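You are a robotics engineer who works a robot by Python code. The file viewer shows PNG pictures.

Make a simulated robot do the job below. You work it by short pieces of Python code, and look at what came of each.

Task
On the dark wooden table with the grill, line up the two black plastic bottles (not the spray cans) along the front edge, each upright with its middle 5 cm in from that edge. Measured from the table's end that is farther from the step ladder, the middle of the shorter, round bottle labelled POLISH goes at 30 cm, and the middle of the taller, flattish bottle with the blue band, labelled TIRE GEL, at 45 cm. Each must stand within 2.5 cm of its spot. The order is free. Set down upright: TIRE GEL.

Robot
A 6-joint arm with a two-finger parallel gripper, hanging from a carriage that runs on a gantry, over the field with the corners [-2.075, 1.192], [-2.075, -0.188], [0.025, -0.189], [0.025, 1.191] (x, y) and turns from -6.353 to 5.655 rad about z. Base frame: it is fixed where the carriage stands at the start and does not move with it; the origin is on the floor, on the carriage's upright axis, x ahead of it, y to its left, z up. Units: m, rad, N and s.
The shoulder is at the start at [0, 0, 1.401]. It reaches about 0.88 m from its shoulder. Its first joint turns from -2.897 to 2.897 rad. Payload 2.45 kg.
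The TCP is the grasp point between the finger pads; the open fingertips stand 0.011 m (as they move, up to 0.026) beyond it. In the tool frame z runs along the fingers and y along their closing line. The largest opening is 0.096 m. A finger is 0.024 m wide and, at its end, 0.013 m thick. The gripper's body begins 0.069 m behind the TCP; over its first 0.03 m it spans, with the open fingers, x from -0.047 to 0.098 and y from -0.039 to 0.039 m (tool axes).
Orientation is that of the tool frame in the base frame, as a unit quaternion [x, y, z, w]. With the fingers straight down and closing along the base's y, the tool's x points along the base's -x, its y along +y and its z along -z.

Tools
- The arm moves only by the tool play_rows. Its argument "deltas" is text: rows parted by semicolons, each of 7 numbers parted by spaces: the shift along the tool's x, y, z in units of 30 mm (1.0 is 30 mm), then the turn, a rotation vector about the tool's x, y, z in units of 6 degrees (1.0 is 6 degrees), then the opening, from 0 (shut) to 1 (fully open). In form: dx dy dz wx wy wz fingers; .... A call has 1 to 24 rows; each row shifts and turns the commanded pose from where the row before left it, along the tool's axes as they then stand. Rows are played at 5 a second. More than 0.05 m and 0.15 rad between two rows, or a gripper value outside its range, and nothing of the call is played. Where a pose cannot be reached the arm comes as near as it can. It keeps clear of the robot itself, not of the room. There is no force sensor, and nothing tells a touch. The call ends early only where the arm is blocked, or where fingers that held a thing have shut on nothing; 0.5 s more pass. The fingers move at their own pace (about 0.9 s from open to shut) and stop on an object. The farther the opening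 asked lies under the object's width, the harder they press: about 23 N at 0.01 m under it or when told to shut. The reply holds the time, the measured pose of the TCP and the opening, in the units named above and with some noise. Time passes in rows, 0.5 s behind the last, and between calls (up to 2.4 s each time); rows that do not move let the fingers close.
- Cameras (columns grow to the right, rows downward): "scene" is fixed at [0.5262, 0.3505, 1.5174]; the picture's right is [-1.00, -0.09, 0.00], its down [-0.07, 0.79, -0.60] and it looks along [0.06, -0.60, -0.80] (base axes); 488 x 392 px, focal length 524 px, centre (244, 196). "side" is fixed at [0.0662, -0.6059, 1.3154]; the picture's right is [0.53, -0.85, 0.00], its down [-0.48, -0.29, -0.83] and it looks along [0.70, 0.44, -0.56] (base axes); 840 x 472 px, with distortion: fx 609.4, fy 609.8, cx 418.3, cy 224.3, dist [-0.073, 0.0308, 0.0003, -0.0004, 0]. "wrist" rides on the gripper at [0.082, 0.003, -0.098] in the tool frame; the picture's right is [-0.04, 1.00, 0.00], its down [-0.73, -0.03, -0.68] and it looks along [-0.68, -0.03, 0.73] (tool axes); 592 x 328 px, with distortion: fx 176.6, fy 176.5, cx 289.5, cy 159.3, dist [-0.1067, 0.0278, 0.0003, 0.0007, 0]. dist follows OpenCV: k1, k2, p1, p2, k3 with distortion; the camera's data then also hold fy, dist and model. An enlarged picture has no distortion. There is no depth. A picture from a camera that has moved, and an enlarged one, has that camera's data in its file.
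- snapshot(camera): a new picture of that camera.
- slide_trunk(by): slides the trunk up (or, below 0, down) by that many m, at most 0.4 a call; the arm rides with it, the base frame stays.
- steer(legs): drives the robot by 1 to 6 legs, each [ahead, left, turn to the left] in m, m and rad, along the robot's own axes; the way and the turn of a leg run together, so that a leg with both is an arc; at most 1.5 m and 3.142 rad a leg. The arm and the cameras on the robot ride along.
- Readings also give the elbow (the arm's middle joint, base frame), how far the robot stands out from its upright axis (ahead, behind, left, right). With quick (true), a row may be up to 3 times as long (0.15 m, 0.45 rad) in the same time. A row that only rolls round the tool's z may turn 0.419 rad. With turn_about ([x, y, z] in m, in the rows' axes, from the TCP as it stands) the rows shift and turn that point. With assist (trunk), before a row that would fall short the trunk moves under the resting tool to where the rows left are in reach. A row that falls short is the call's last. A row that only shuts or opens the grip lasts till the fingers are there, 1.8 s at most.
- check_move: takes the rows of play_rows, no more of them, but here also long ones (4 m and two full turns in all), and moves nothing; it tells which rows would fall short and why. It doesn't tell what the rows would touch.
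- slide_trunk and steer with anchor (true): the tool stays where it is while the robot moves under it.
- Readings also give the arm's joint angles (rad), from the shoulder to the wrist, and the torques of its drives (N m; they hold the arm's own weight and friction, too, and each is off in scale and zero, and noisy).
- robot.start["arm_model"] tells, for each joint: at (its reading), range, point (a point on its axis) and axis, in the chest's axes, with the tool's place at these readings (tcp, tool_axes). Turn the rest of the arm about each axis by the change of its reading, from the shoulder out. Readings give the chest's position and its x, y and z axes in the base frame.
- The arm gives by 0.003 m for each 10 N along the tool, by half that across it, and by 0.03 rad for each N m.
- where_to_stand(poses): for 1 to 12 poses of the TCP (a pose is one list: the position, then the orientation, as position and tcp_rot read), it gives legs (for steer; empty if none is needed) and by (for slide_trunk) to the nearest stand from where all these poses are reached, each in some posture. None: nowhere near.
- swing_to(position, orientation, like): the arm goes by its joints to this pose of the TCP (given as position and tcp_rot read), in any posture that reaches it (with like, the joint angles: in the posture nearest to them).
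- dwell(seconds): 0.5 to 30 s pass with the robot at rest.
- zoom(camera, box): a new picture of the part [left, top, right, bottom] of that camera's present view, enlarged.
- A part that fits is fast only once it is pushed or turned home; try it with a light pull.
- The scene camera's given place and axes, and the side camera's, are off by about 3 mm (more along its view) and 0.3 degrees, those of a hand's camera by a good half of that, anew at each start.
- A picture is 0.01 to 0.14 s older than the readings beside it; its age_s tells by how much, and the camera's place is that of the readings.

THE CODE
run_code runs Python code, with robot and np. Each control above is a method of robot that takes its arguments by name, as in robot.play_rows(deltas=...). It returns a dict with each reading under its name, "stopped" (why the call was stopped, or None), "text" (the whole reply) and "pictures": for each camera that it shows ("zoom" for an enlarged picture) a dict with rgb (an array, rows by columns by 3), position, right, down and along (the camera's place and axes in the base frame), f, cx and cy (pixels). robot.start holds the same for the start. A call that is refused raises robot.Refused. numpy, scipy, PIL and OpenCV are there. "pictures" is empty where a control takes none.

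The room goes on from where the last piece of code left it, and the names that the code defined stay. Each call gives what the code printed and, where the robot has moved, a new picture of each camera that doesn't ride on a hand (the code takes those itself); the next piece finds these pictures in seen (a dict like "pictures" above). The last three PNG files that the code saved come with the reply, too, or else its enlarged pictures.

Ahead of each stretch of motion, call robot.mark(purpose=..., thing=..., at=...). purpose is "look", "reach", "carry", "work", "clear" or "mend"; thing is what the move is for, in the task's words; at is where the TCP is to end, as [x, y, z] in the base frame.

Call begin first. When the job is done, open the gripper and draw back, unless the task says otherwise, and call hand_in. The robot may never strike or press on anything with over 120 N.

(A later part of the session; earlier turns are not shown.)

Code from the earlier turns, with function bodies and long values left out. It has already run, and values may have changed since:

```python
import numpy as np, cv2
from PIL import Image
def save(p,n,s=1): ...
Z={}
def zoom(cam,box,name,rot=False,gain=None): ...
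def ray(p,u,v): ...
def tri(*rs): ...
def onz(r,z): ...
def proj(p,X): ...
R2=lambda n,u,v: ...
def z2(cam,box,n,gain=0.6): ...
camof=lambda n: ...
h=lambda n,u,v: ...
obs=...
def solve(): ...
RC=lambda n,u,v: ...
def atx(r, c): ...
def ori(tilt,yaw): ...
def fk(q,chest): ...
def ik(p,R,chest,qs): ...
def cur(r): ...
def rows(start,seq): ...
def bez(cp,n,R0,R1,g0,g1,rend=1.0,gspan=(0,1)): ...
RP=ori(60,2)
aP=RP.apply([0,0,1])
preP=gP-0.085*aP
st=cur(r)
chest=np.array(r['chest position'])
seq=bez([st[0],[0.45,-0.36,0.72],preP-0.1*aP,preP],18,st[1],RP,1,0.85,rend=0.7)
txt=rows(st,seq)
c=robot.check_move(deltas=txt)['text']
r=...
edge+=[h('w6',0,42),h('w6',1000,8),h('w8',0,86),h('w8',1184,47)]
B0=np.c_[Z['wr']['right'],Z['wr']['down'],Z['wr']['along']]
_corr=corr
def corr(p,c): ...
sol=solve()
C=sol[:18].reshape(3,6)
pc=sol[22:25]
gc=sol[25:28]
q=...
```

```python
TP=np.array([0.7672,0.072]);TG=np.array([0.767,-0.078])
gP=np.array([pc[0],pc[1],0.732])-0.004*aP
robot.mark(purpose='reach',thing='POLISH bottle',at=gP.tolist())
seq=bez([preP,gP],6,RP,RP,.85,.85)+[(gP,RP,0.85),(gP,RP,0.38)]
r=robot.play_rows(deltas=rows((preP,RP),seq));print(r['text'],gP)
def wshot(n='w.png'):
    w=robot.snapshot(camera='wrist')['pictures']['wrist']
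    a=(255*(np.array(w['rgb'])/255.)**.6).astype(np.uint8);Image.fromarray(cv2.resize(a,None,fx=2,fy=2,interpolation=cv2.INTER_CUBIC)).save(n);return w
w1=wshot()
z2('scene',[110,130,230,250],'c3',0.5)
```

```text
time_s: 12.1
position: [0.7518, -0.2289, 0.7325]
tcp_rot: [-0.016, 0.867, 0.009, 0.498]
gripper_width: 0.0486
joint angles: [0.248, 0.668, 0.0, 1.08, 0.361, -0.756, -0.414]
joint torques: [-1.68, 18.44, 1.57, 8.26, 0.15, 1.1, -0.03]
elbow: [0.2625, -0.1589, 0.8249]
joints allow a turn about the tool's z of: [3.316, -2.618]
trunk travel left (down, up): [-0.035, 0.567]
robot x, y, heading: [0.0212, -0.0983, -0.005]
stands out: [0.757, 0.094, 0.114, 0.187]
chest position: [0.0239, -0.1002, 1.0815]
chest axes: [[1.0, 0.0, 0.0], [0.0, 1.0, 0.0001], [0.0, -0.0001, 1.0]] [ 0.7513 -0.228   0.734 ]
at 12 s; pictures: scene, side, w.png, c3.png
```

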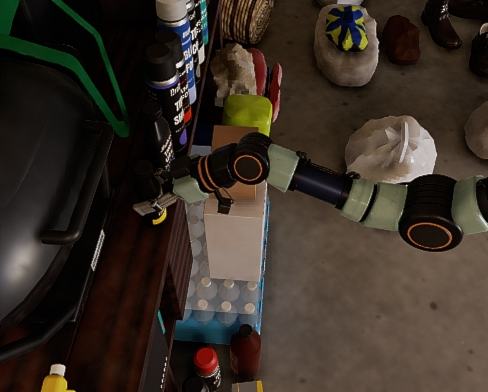

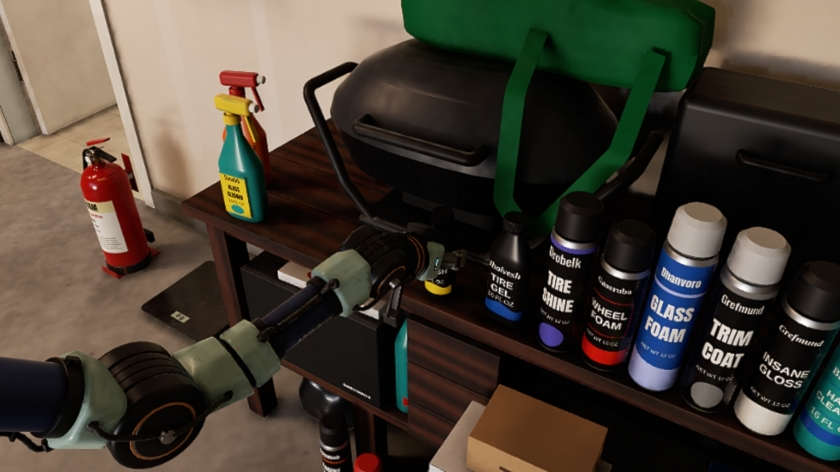

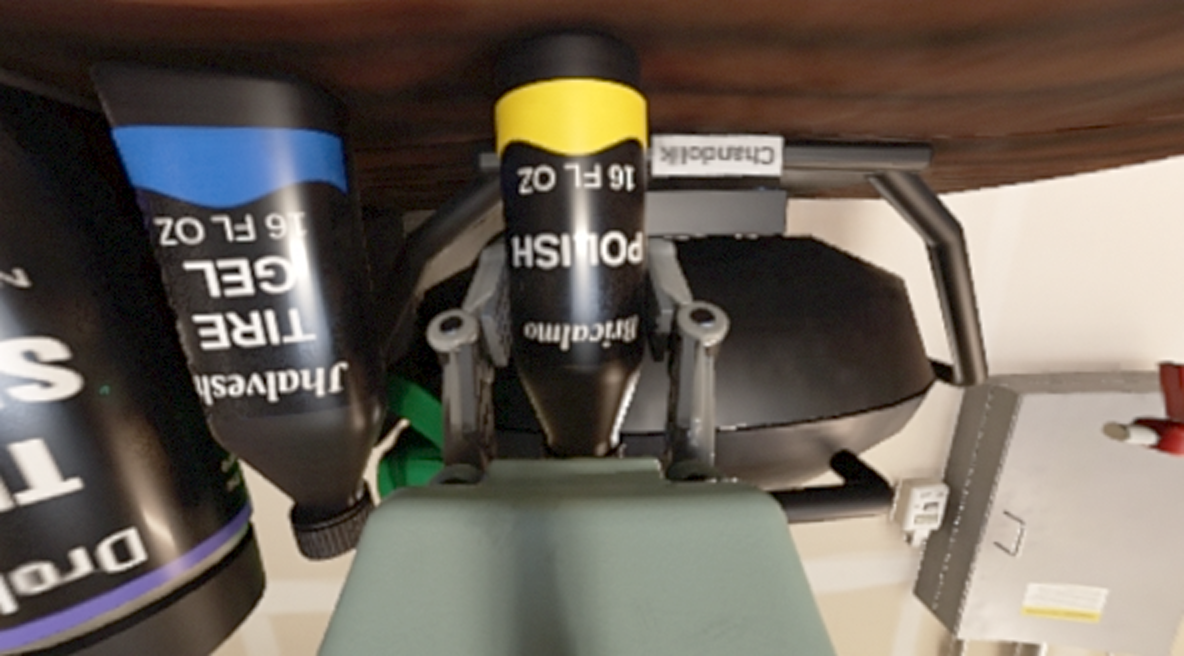

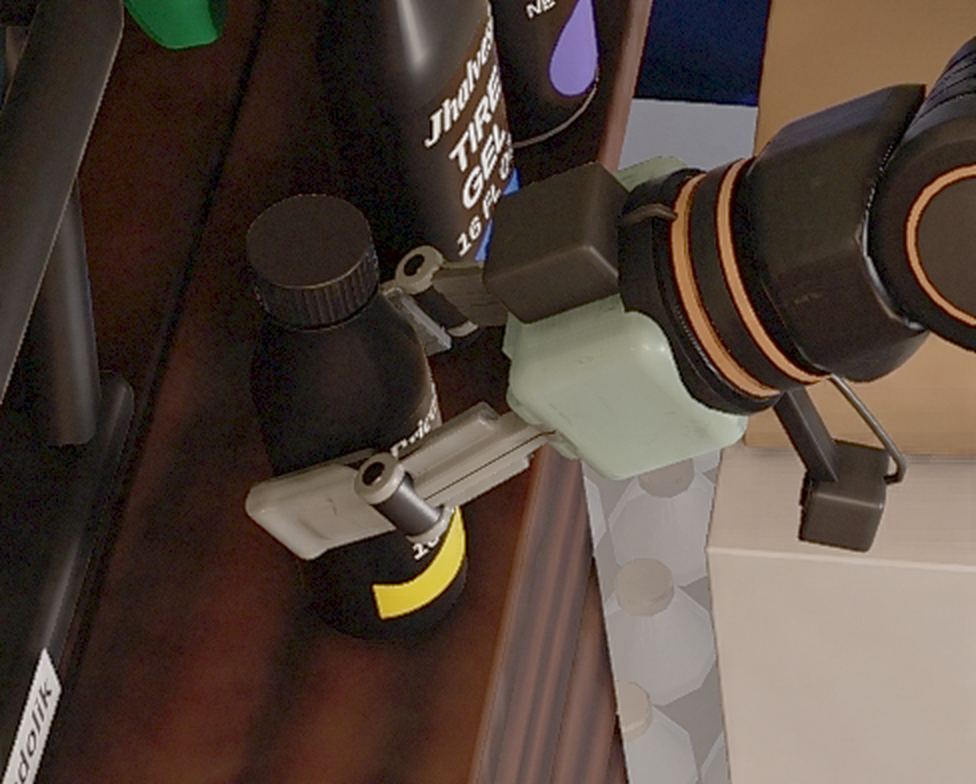

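```python
eP=gP+np.r_[TP-pc[:2],0.0]+[0,0.0008,0]
robot.mark(purpose='carry',thing='POLISH bottle',at=eP.tolist())
up=np.array([0,0,1.])
seq=bez([gP,gP+.035*up,gP+.035*up+[0,.02,0],eP+.035*up-[0,.02,0],eP+.035*up,eP],20,RP,RP,.38,.38)
print(np.array([s[0] for s in seq]))
txt=rows((gP,RP),seq);c=robot.check_move(deltas=txt)['text'];print(c)
if 'every row' in c:
    r=robot.play_rows(deltas=txt);print(r['text'],eP)
    w2=wshot()
    z2('side',[200,130,360,270],'s5',0.5)
    z2('scene',[40,280,190,392],'c4',0.5)
```

```text
[[ 0.7513 -0.228   0.736 ]
 [ 0.7513 -0.2272  0.742 ]
 [ 0.7514 -0.2222  0.7504]
 [ 0.7519 -0.2103  0.7566]
 [ 0.7525 -0.194   0.7606]
 [ 0.7533 -0.1745  0.7631]
 [ 0.7543 -0.1525  0.7649]
 [ 0.7553 -0.1286  0.766 ]
 [ 0.7564 -0.1034  0.7666]
 [ 0.7575 -0.0777  0.7668]
 [ 0.7586 -0.0519  0.7666]
 [ 0.7597 -0.0267  0.766 ]
 [ 0.7607 -0.0028  0.7649]
 [ 0.7617  0.0192  0.7631]
 [ 0.7625  0.0387  0.7606]
 [ 0.7631  0.055   0.7566]
 [ 0.7636  0.0669  0.7504]
 [ 0.7637  0.0719  0.742 ]
 [ 0.7637  0.0726  0.736 ]
 [ 0.7637  0.0727  0.734 ]]
every row is in reach
time_s: 16.4
position: [0.7644, 0.0719, 0.7324]
tcp_rot: [-0.016, 0.866, 0.01, 0.5]
gripper_width: 0.0486
joint angles: [-0.291, 0.75, 0.0, 0.932, -0.353, -0.682, 0.408]
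joint torques: [-1.89, 21.03, 1.4, 9.4, -0.45, 1.64, -0.16]
elbow: [0.2806, -0.0244, 0.8486]
joints allow a turn about the tool's z of: [2.618, -3.316]
trunk travel left (down, up): [-0.035, 0.567]
robot x, y, heading: [0.0212, -0.0983, -0.005]
stands out: [0.77, 0.094, 0.217, 0.11]
chest position: [0.0237, -0.1003, 1.0815]
chest axes: [[1.0, 0.0, -0.0002], [0.0, 1.0, -0.0001], [0.0002, 0.0001, 1.0]] [0.7637 0.0727 0.734 ]
at 16 s; pictures: scene, side, w.png, s5.png, c4.png
```

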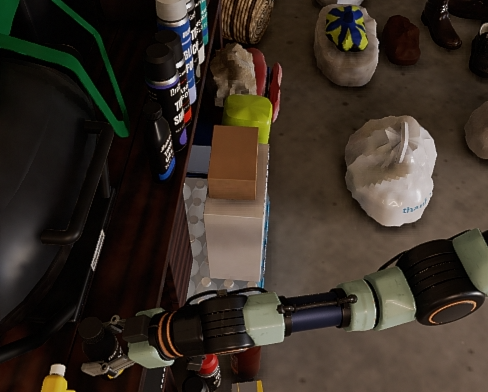

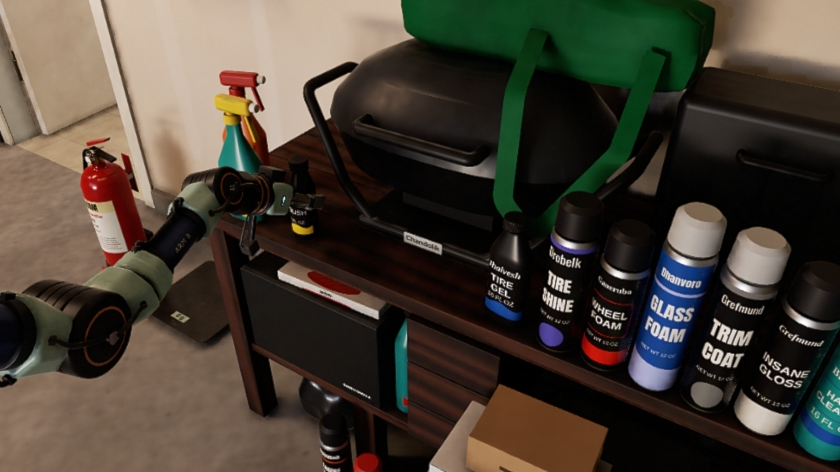

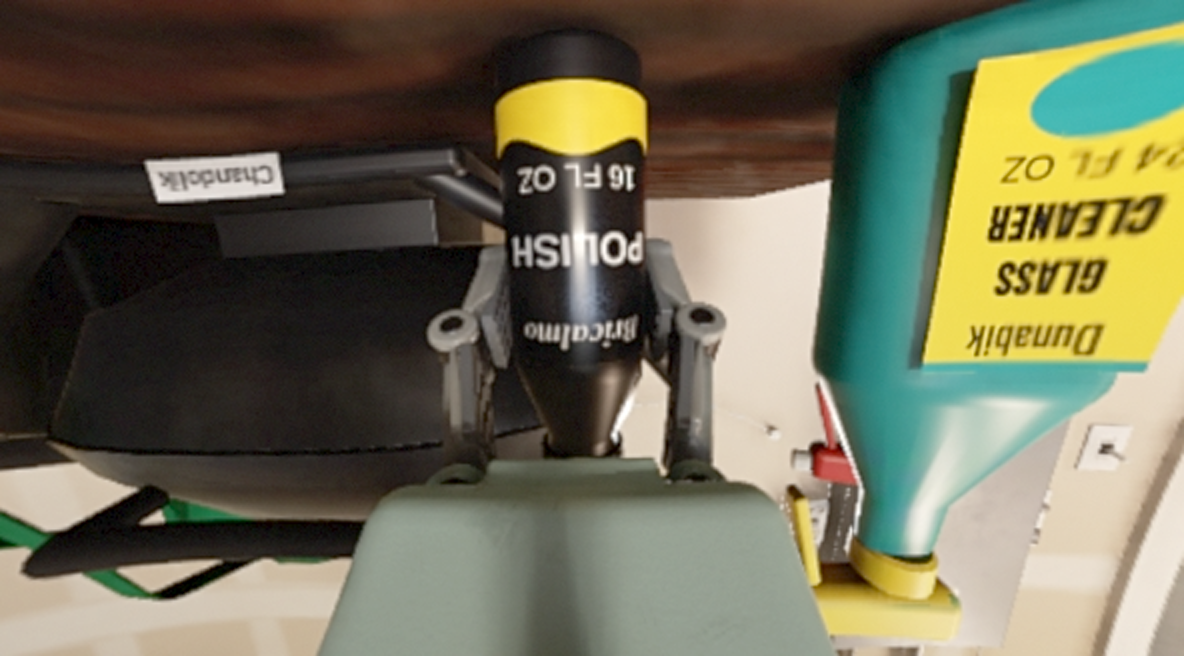

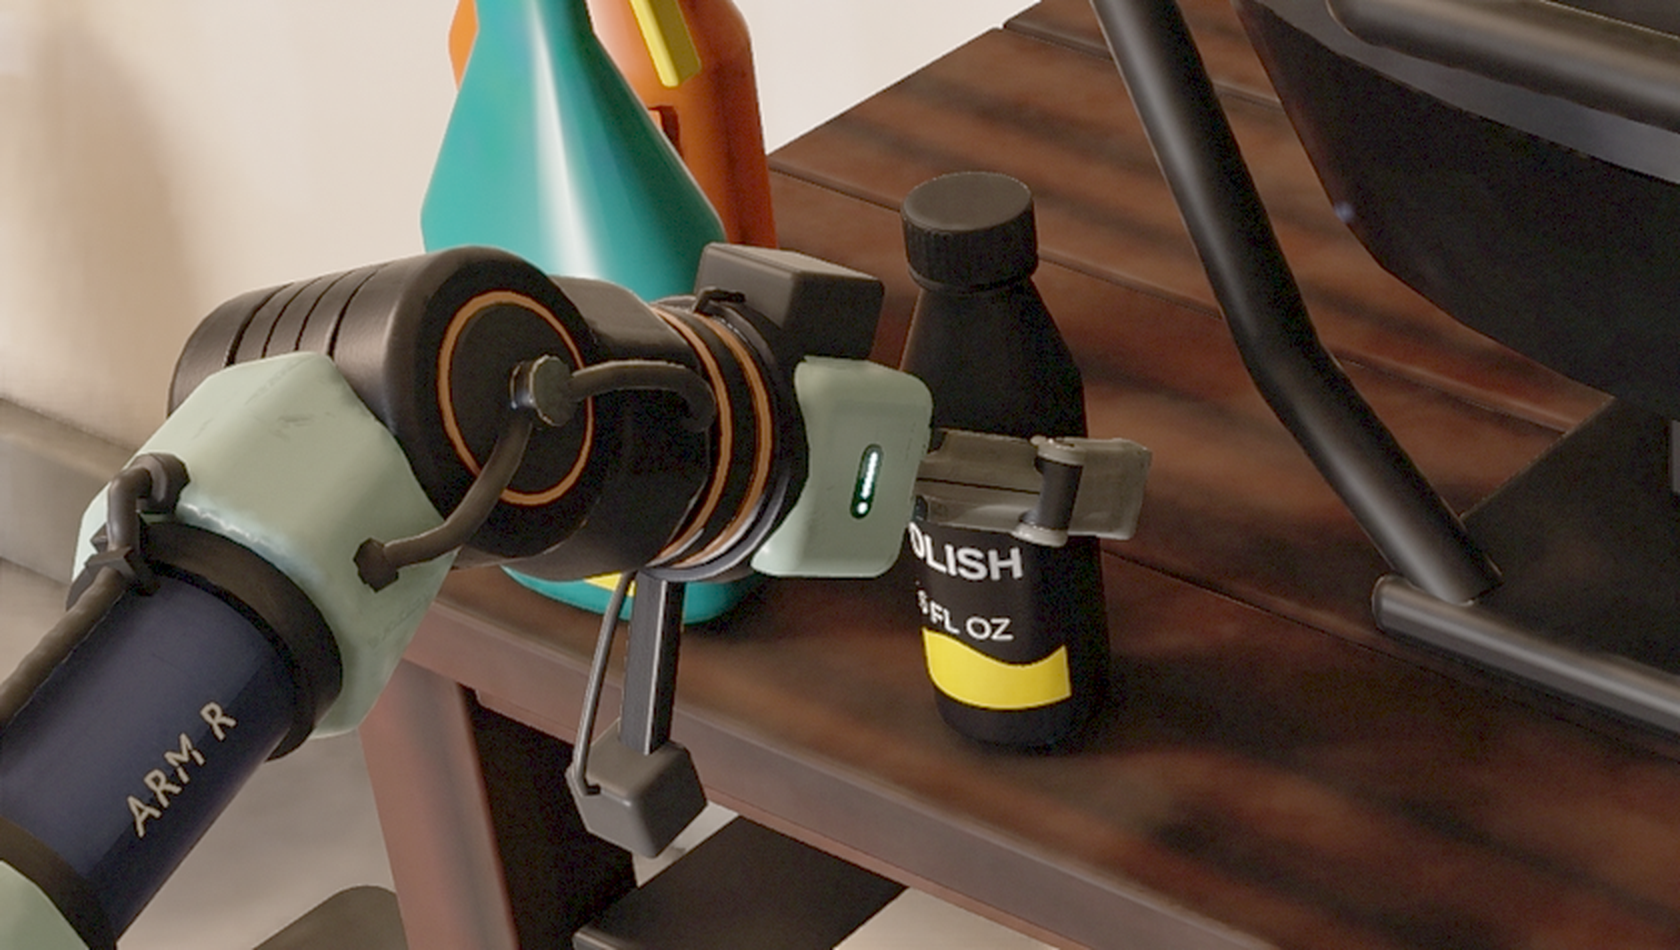

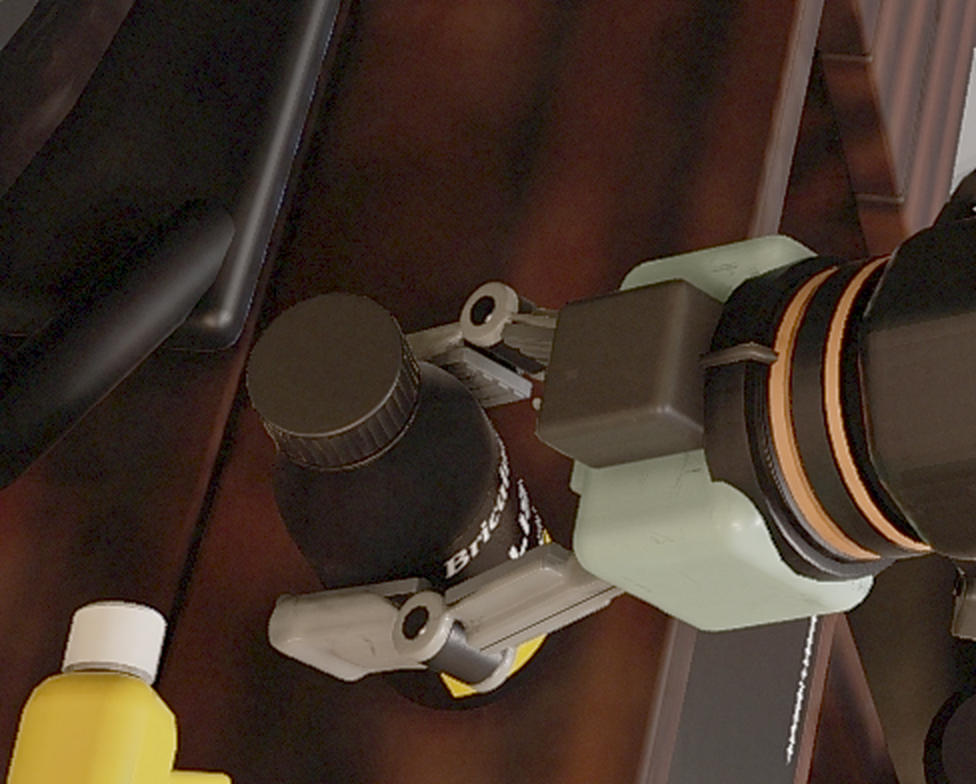

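```python
print('polish cap',tri(RC('s5',967,202),RC('c4',326,364)))
RG=ori(63,-10);aG=RG.apply([0,0,1])
gG=np.array([gc[0],gc[1]+0.0008,0.836])-0.008*aG
preG=gG-0.07*aG
robot.mark(purpose='clear',thing='POLISH bottle',at=(eP-0.07*aP).tolist())
r=robot.play_rows(deltas=rows((eP,RP),[(eP,RP,0.8)]));print(r['gripper_width'])
seq=bez([eP,eP-.07*aP,eP-.11*aP,eP-.12*aP,preG-.06*aG+[0,.06,0],preG-.03*aG,preG],22,RP,RG,.8,.57,gspan=(.35,.7))
for s in seq:print(s[0],round(s[2],2))
txt=rows((eP,RP),seq);c=robot.check_move(deltas=txt)['text'];print(c)
# clearance of finger tips from the POLISH axis
cl=[]
for P,Q,g in seq[:10]:
    pts=[P+Q.apply([x,s*g*.048,z]) for x in(-.012,.012) for s in(-1,1) for z in np.linspace(-.03,.02,11)]
    cl.append(min(np.linalg.norm(p[:2]-TP) for p in pts)-.025)
print(np.array(cl))
if 'every row' in c and min(cl)>0.008:
    robot.mark(purpose='reach',thing='TIRE GEL bottle',at=gG.tolist())
    r=robot.play_rows(deltas=txt);print(r['text'],preG)
    w=wshot();Z['w9']=w
    z2('wrist',[220,90,360,190],'w10',0.5)
    print(proj(corr(Z['w10'],C[2]),gc)*2)
```

```text
polish cap (array([0.768 , 0.0722, 0.8114]), [0.0004, 0.0004])
0.0772
[0.7615 0.0726 0.7353] 0.8
[0.7549 0.0724 0.7391] 0.8
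[0.7439 0.0719 0.7455] 0.8
[0.729  0.0709 0.7542] 0.8
[0.711  0.0671 0.7655] 0.8
[0.6932 0.055  0.7788] 0.8
[0.6803 0.0328 0.792 ] 0.8
[0.6719 0.0048 0.8041] 0.8
[ 0.666  -0.0266  0.8154] 0.79
[ 0.662  -0.06    0.8262] 0.75
[ 0.6592 -0.0945  0.8363] 0.7
[ 0.6576 -0.1292  0.8458] 0.65
[ 0.6569 -0.1635  0.8543] 0.61
[ 0.6572 -0.1965  0.8618] 0.57
[ 0.6585 -0.2275  0.8682] 0.57
[ 0.6607 -0.256   0.8731] 0.57
[ 0.6639 -0.2811  0.8764] 0.57
[ 0.6683 -0.3022  0.878 ] 0.57
[ 0.674  -0.3185  0.8777] 0.57
[ 0.6808 -0.3289  0.8754] 0.57
[ 0.6867 -0.3327  0.8726] 0.57
[ 0.6889 -0.3333  0.8714] 0.57
every row is in reach
[0.0126 0.0127 0.0129 0.0158 0.0224 0.03   0.0381 0.0519 0.073  0.101 ]
time_s: 22.1
position: [0.6899, -0.3351, 0.8704]
tcp_rot: [0.076, 0.85, -0.044, 0.519]
gripper_width: 0.0549
joint angles: [0.401, 0.656, 0.0, 1.538, 0.225, -1.119, -0.201]
joint torques: [-1.86, 17.39, 1.39, 7.73, 0.13, 1.34, -0.05]
elbow: [0.2496, -0.1941, 0.8219]
joints allow a turn about the tool's z of: [3.142, -2.793]
trunk travel left (down, up): [-0.035, 0.567]
robot x, y, heading: [0.0212, -0.0983, -0.005]
stands out: [0.699, 0.095, 0.114, 0.279]
chest position: [0.0239, -0.1002, 1.0815]
chest axes: [[1.0, 0.0, -0.0001], [0.0, 1.0, 0.0], [0.0001, 0.0, 1.0]] [ 0.6889 -0.3333  0.8714]
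[599.1324 138.3041]
at 22 s; pictures: scene, side, w.png, w10.png
```

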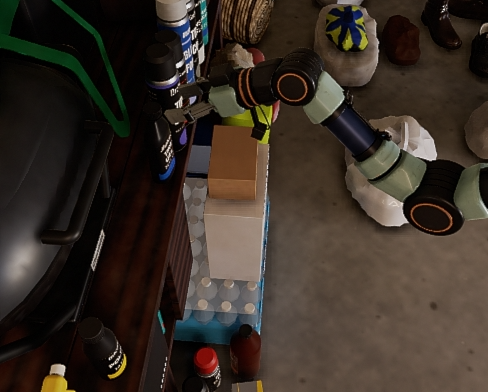

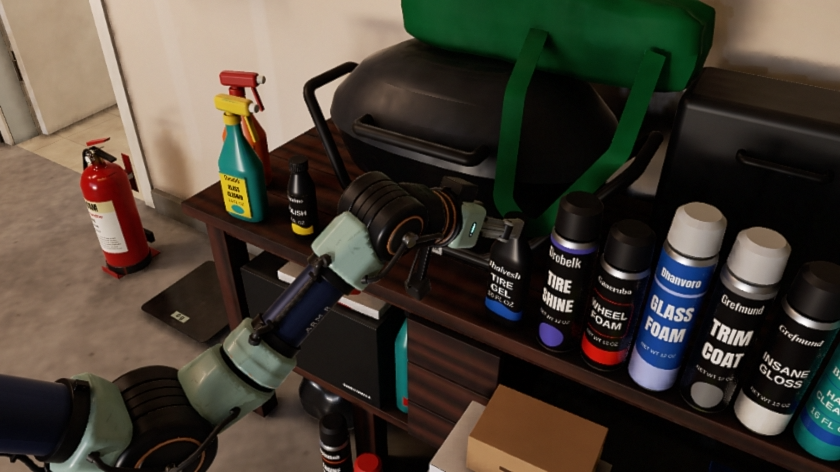

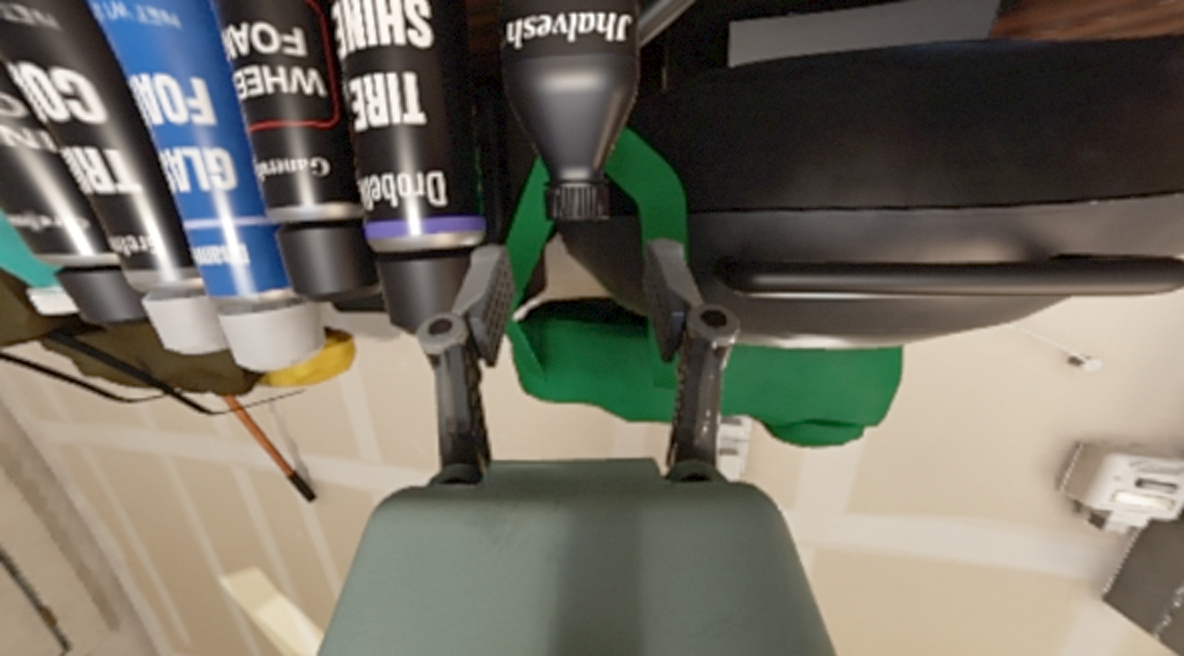

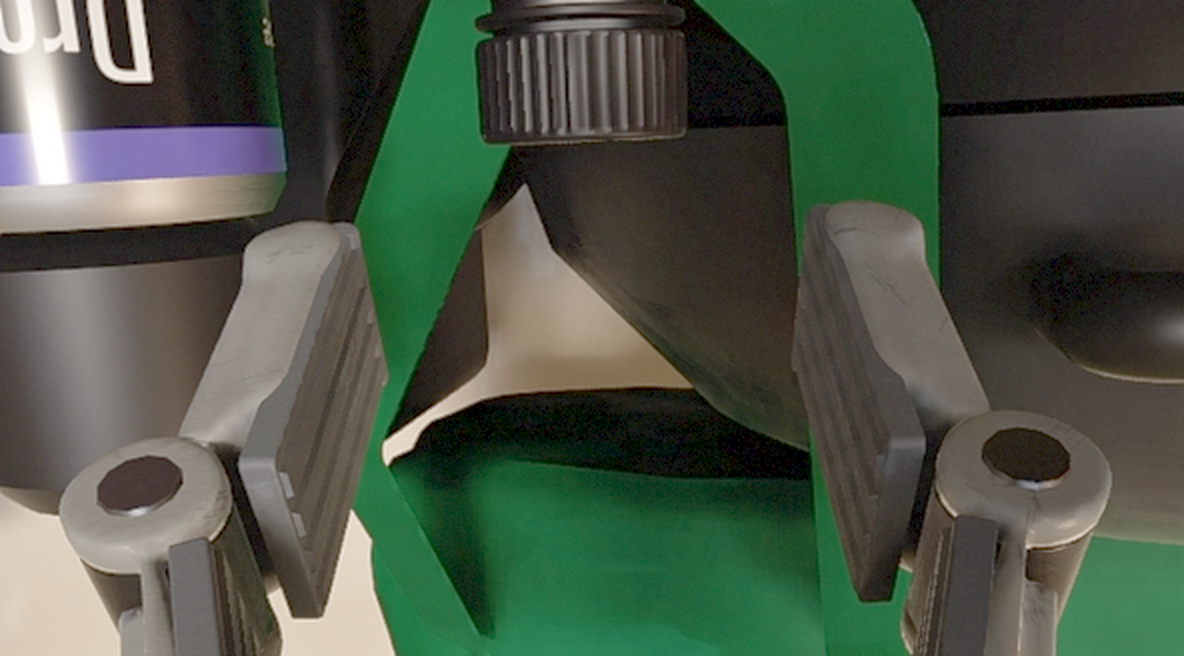

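```python
robot.mark(purpose='reach',thing='TIRE GEL bottle',at=gG.tolist())
seq=bez([preG,gG],7,RG,RG,.57,.57)+[(gG,RG,0.57),(gG,RG,0.2)]
r=robot.play_rows(deltas=rows((preG,RG),seq));print(r['text'],gG)
z2('wrist',[200,50,380,190],'w11',0.5)
z2('scene',[115,60,235,185],'c5',0.5)
z2('side',[440,170,620,340],'s6',0.5)
```

```text
time_s: 24.6
position: [0.7515, -0.3439, 0.8381]
tcp_rot: [0.076, 0.849, -0.043, 0.52]
gripper_width: 0.0328
joint angles: [0.375, 0.796, 0.0, 1.155, 0.236, -0.876, -0.239]
joint torques: [-2.14, 19.47, 1.31, 7.98, 0.27, 1.31, -0.13]
elbow: [0.2809, -0.2036, 0.8574]
joints allow a turn about the tool's z of: [3.142, -2.618]
trunk travel left (down, up): [-0.035, 0.567]
robot x, y, heading: [0.0212, -0.0984, -0.005]
stands out: [0.762, 0.095, 0.113, 0.278]
chest position: [0.0239, -0.1003, 1.0815]
chest axes: [[1.0, -0.0001, 0.0], [0.0001, 1.0, -0.0001], [0.0, 0.0001, 1.0]] [ 0.7503 -0.3441  0.8396]
at 25 s; pictures: scene, side, w11.png, c5.png, s6.png
```

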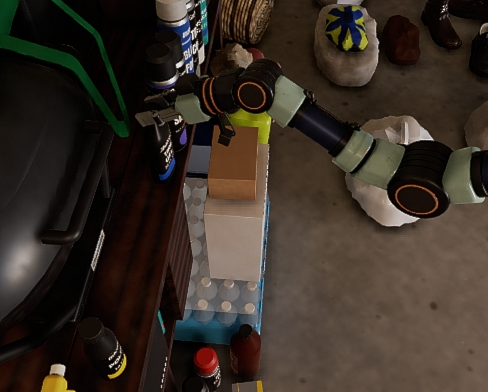

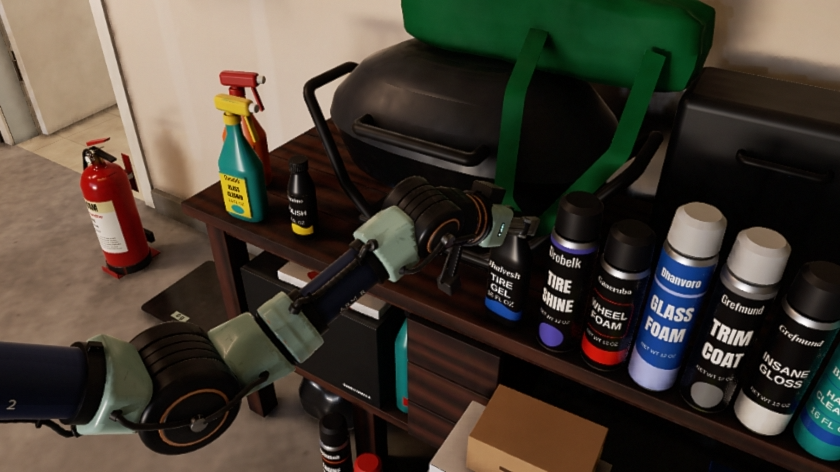

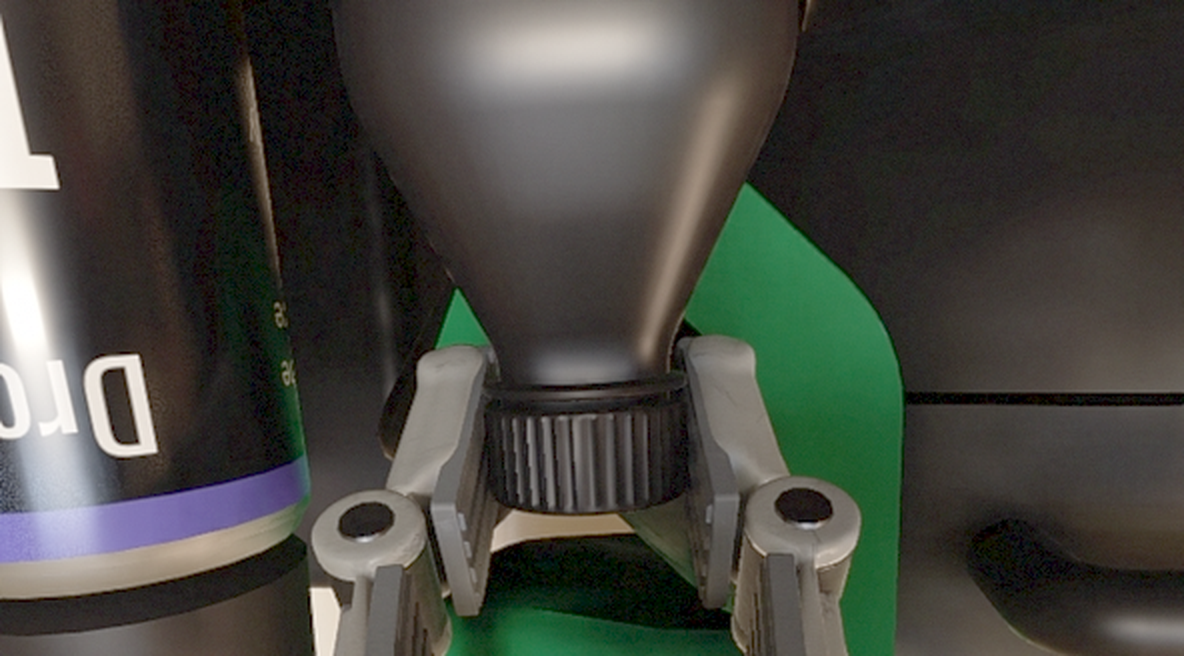

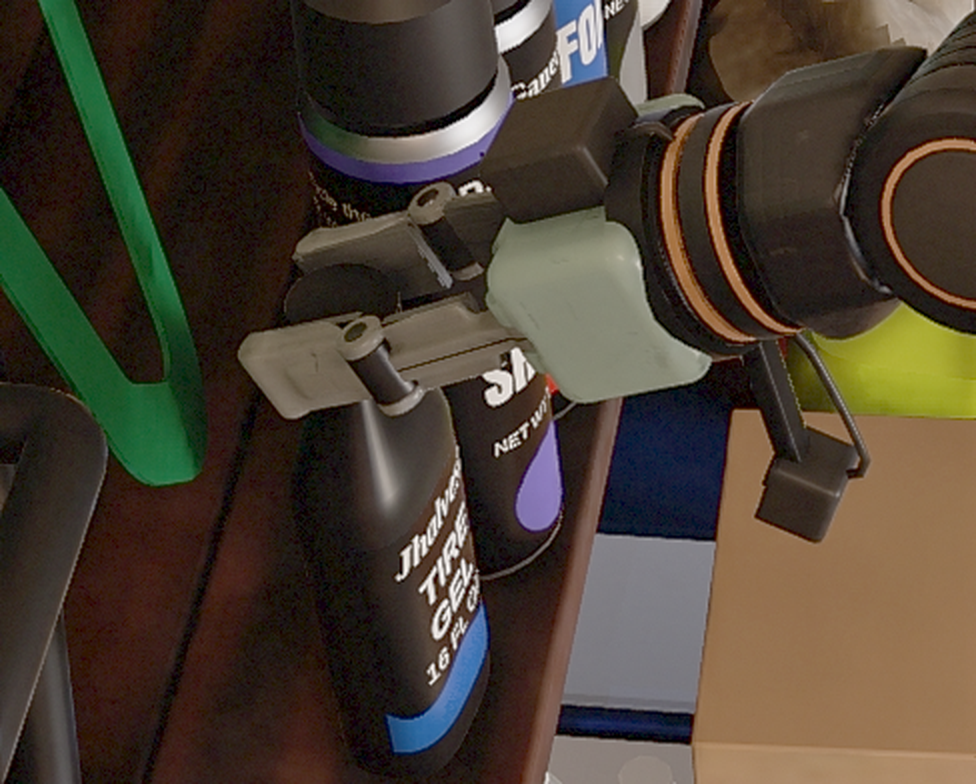

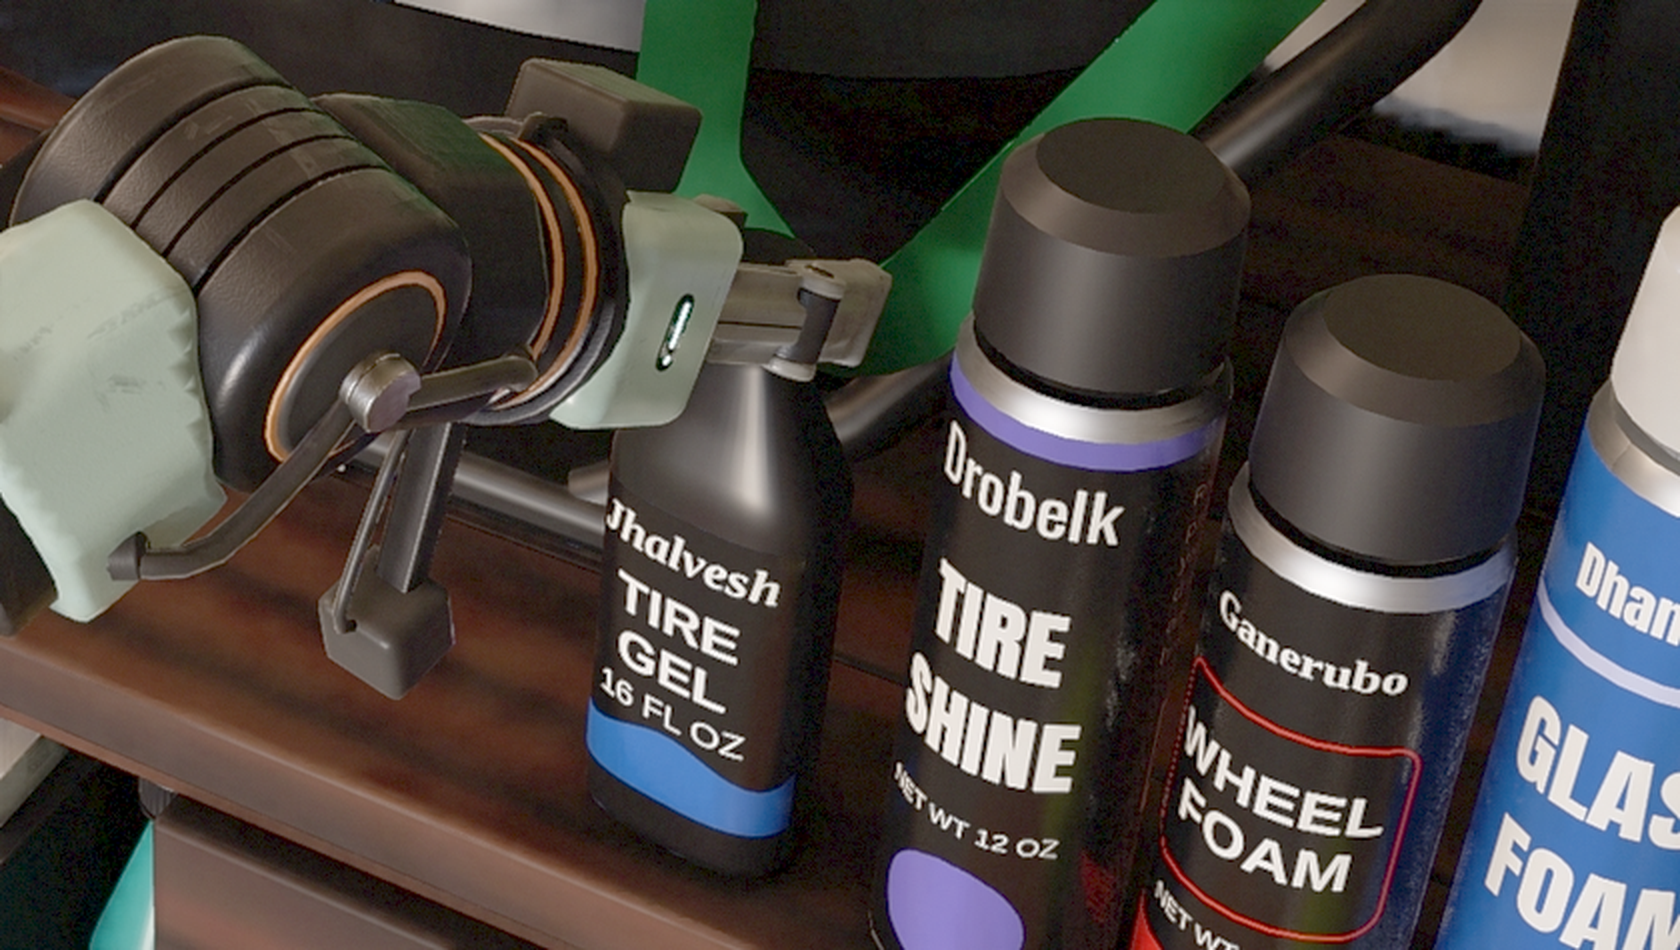

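```python
eG=gG+np.r_[TG-gc[:2],0.0]
robot.mark(purpose='carry',thing='TIRE GEL bottle',at=eG.tolist())
seq=bez([gG,gG+.027*up,gG+.027*up+[-.008,.02,0],eG+.027*up+[-.018,-.02,0],eG+.025*up,eG],22,RG,RG,.2,.2)
txt=rows((gG,RG),seq);c=robot.check_move(deltas=txt)['text'];print(c)
if 'every row' in c:
    r=robot.play_rows(deltas=txt);print(r['text'],eG)
    z2('wrist',[200,50,380,190],'w12',0.5)
    z2('side',[260,130,460,290],'s7',0.5)
    z2('scene',[40,200,210,392],'c6',0.5)
```

```text
every row is in reach
time_s: 30.1
position: [0.7611, -0.0767, 0.8393]
tcp_rot: [0.077, 0.85, -0.045, 0.519]
gripper_width: 0.0328
joint angles: [-0.105, 0.712, 0.0, 1.323, -0.298, -0.977, 0.305]
joint torques: [-1.68, 22.54, 1.53, 10.29, -0.65, 2.41, -0.12]
elbow: [0.2809, -0.0767, 0.8343]
joints allow a turn about the tool's z of: [2.618, -3.316]
trunk travel left (down, up): [-0.035, 0.567]
robot x, y, heading: [0.0212, -0.0983, -0.005]
stands out: [0.771, 0.094, 0.114, 0.11]
chest position: [0.0235, -0.1002, 1.0815]
chest axes: [[1.0, 0.0, -0.0004], [0.0, 1.0, 0.0], [0.0004, 0.0, 1.0]] [ 0.76   -0.076   0.8396]
at 30 s; pictures: scene, side, w12.png, s7.png, c6.png
```

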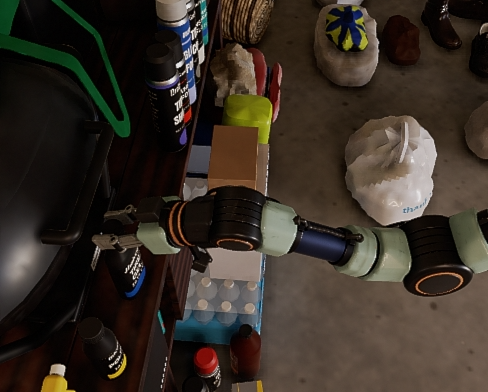

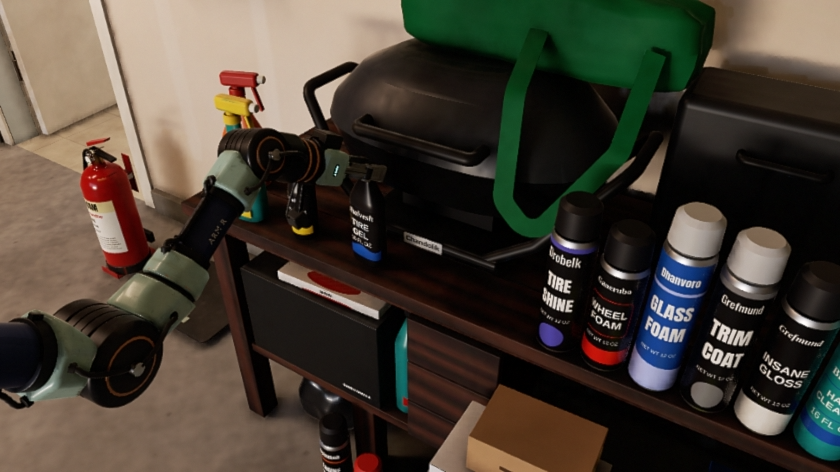

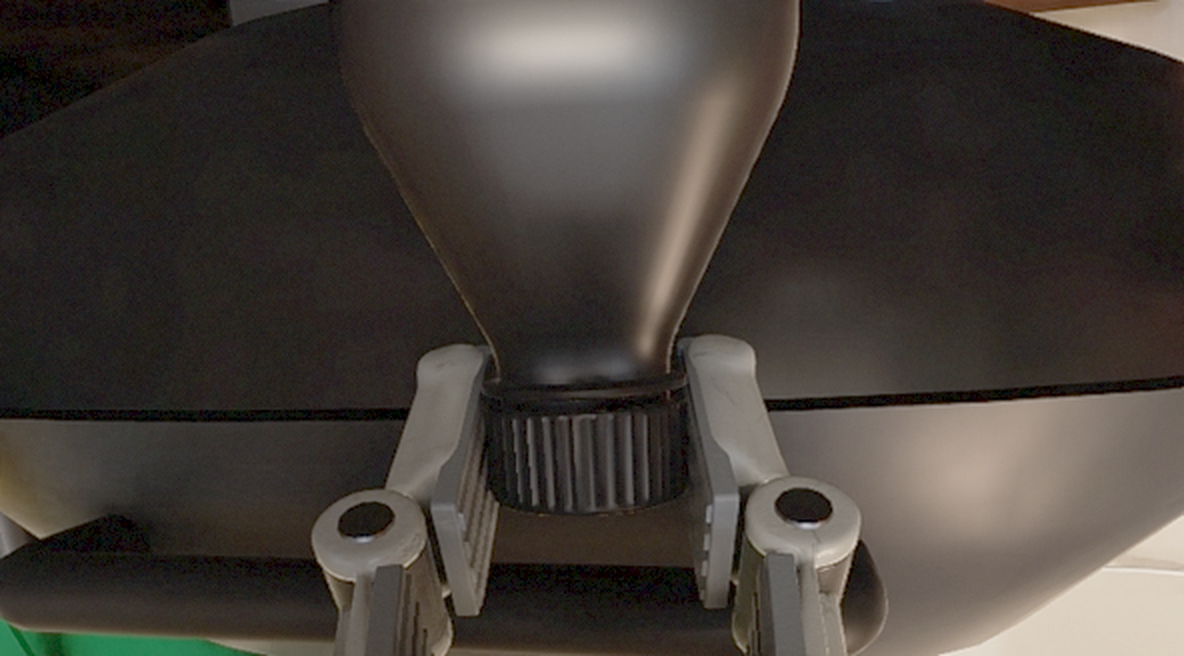

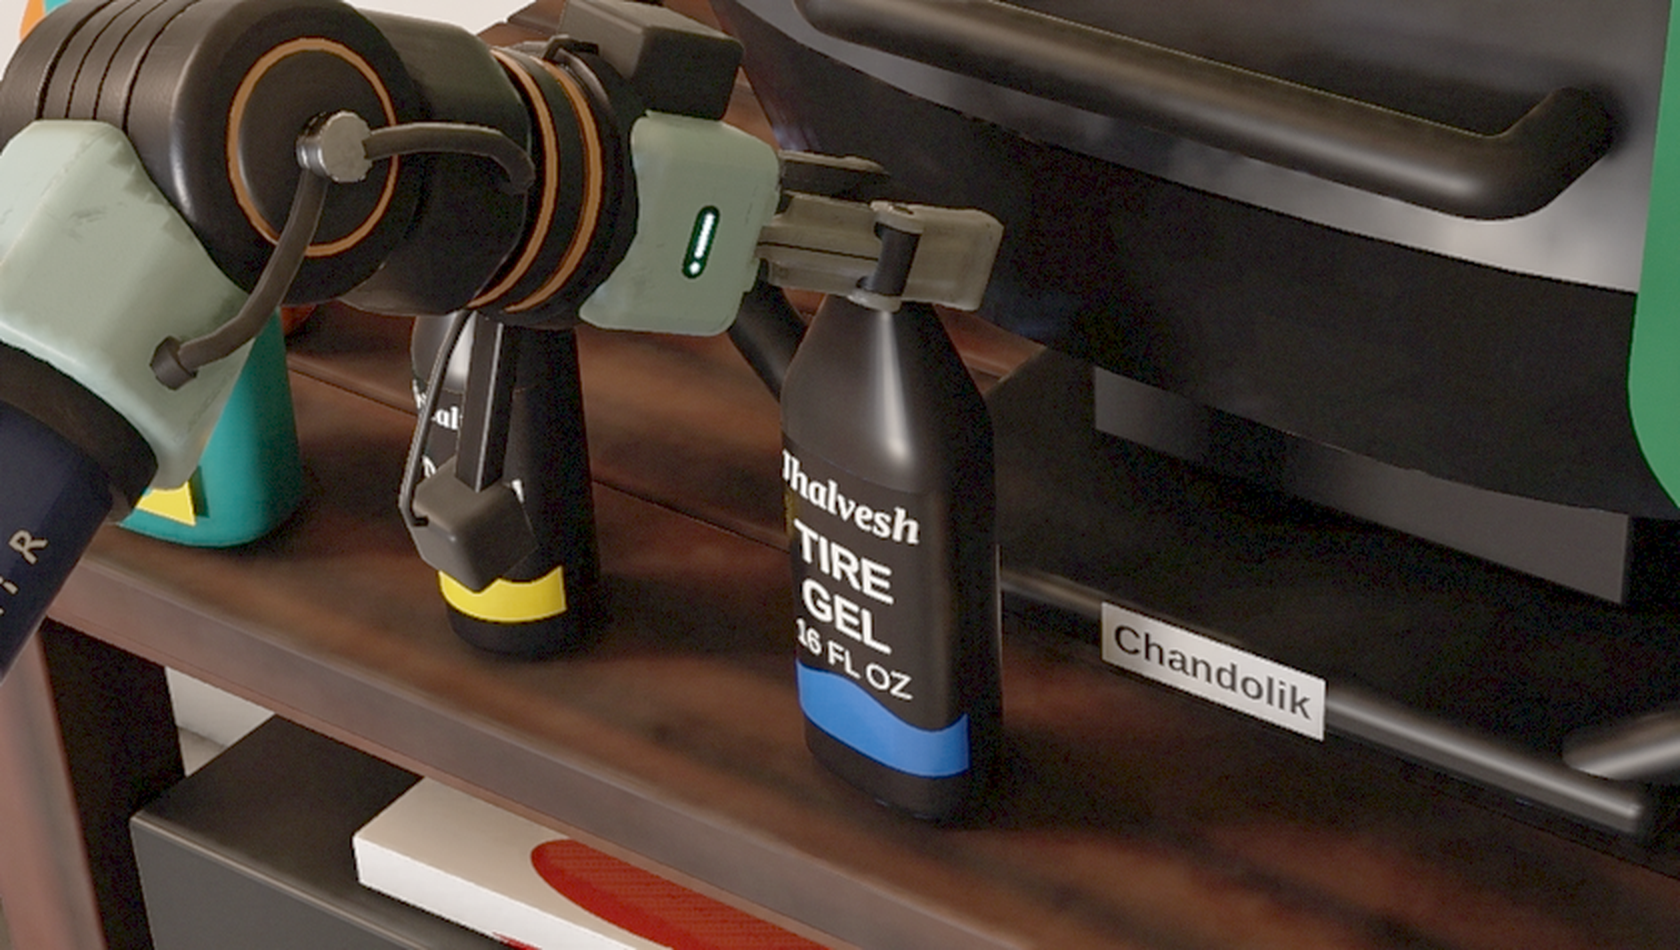

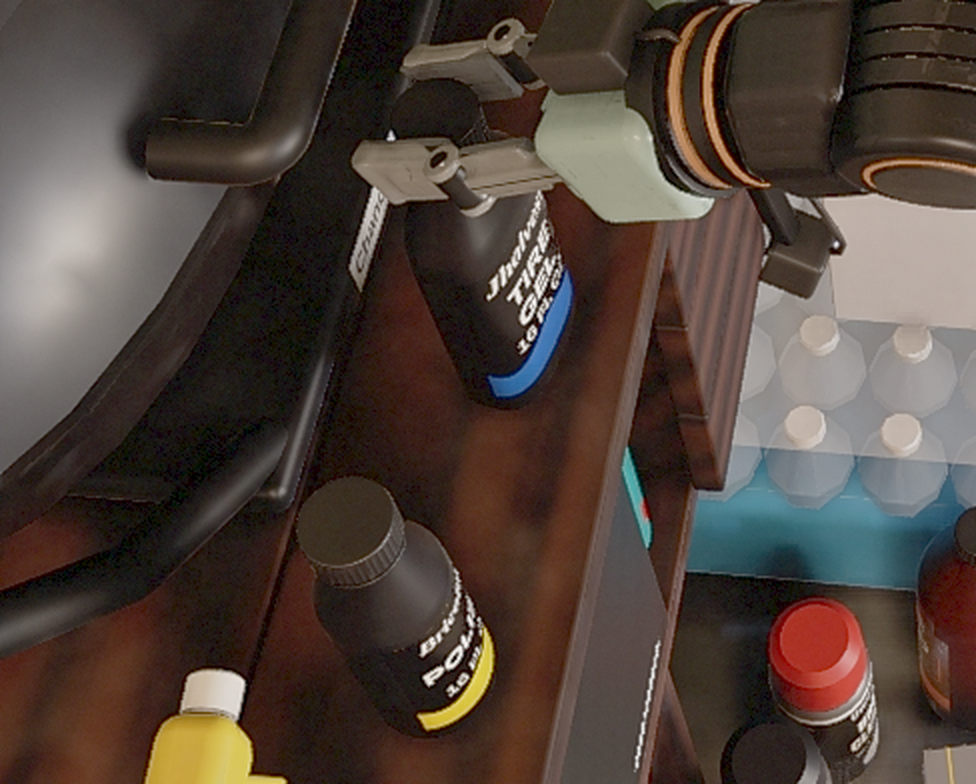

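```python
eG2=eG-0.0018*up
robot.mark(purpose='carry',thing='TIRE GEL bottle',at=eG2.tolist())
r=robot.play_rows(deltas=rows((eG,RG),[(eG2,RG,.2)]));print(r['position'],r['joint torques'])
if r['joint torques'][5]<2.0:
    out=eG2-0.15*aG
    robot.mark(purpose='clear',thing='TIRE GEL bottle',at=out.tolist())
    seq=[(eG2,RG,.7)]+bez([eG2,out],9,RG,RG,.7,1.0,gspan=(0,.6))
    r=robot.play_rows(deltas=rows((eG2,RG),seq));print(r['text'])
    z2('side',[170,130,460,290],'s8',0.5)
    z2('scene',[40,200,210,392],'c7',0.5)
    wshot()
```

```text
[0.7607, -0.0761, 0.8373] [-1.65, 21.48, 1.64, 10.38, -0.61, 2.45, -0.08]
at 31 s; pictures: scene, side
```

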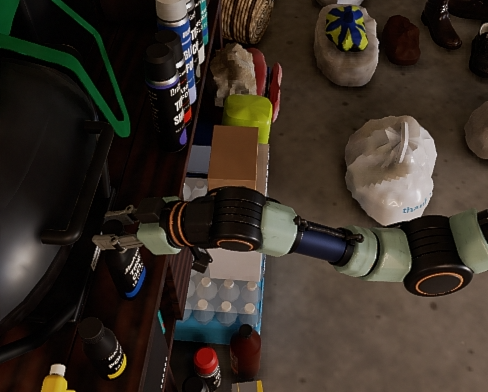

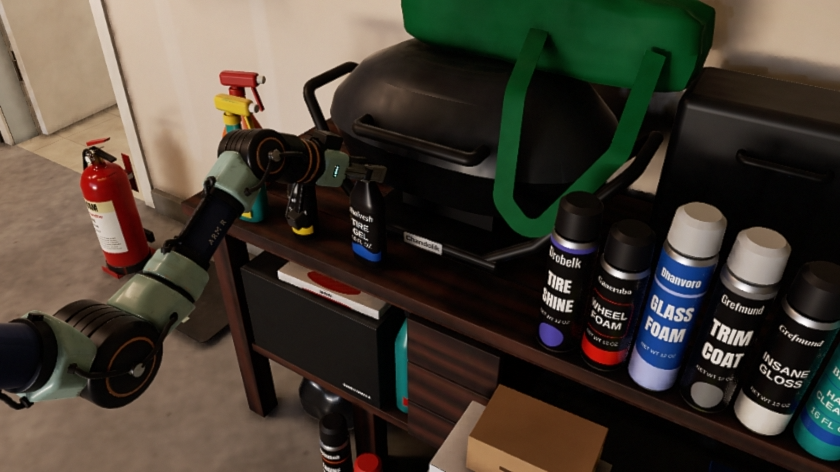

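```python
z2('side',[260,130,460,290],'s9',0.5)
g=lambda n:cv2.cvtColor(np.array(Z[n]['rgb']).astype(np.uint8),cv2.COLOR_RGB2GRAY).astype(np.float32)
for nm,(a,b,c_,d) in {'gel':(210,400,380,500),'ref':(290,380,540,680),'hand':(50,170,280,400)}.items():
    print(nm,cv2.phaseCorrelate(g('s7')[a:b,c_:d].copy(),g('s9')[a:b,c_:d].copy(),cv2.createHanningWindow((d-c_,b-a),cv2.CV_32F)))
print(Z['s9']['f'])
z2('side',[300,200,440,280],'s10',0.5)
z2('scene',[85,235,175,310],'c8',0.5)
z2('wrist',[200,50,380,190],'w13',0.5)
print([np.array(Z[n]['position']) for n in('w11','w12','w13')],[np.array(Z[n]['along']) for n in('w11','w12','w13')])
Lp=np.array([0.7346,-0.3602,0.7124])+np.r_[TG-gc[:2],0]
print(proj(corr(Z['s10'],C[0]),Lp)*2)
```

```text
gel ((-0.18025034250429428, 1.6552916832002893), 0.9883248244722684)
ref ((-0.002640703801475297, 0.01658563277266012), 0.9970466715318186)
hand ((-0.2052070265301893, 2.2633639387170206), 1.1117989767922296)
1798.2
[array([ 0.6281, -0.3185,  0.8102]), array([ 0.6379, -0.0502,  0.8116]), array([ 0.6373, -0.0503,  0.8107])] [array([ 0.9428, -0.1968,  0.2691]), array([ 0.9433, -0.1979,  0.2664]), array([ 0.9431, -0.1961,  0.2687])]
[821.3225 479.7943]
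at 31 s; pictures: s10.png, c8.png, w13.png
```

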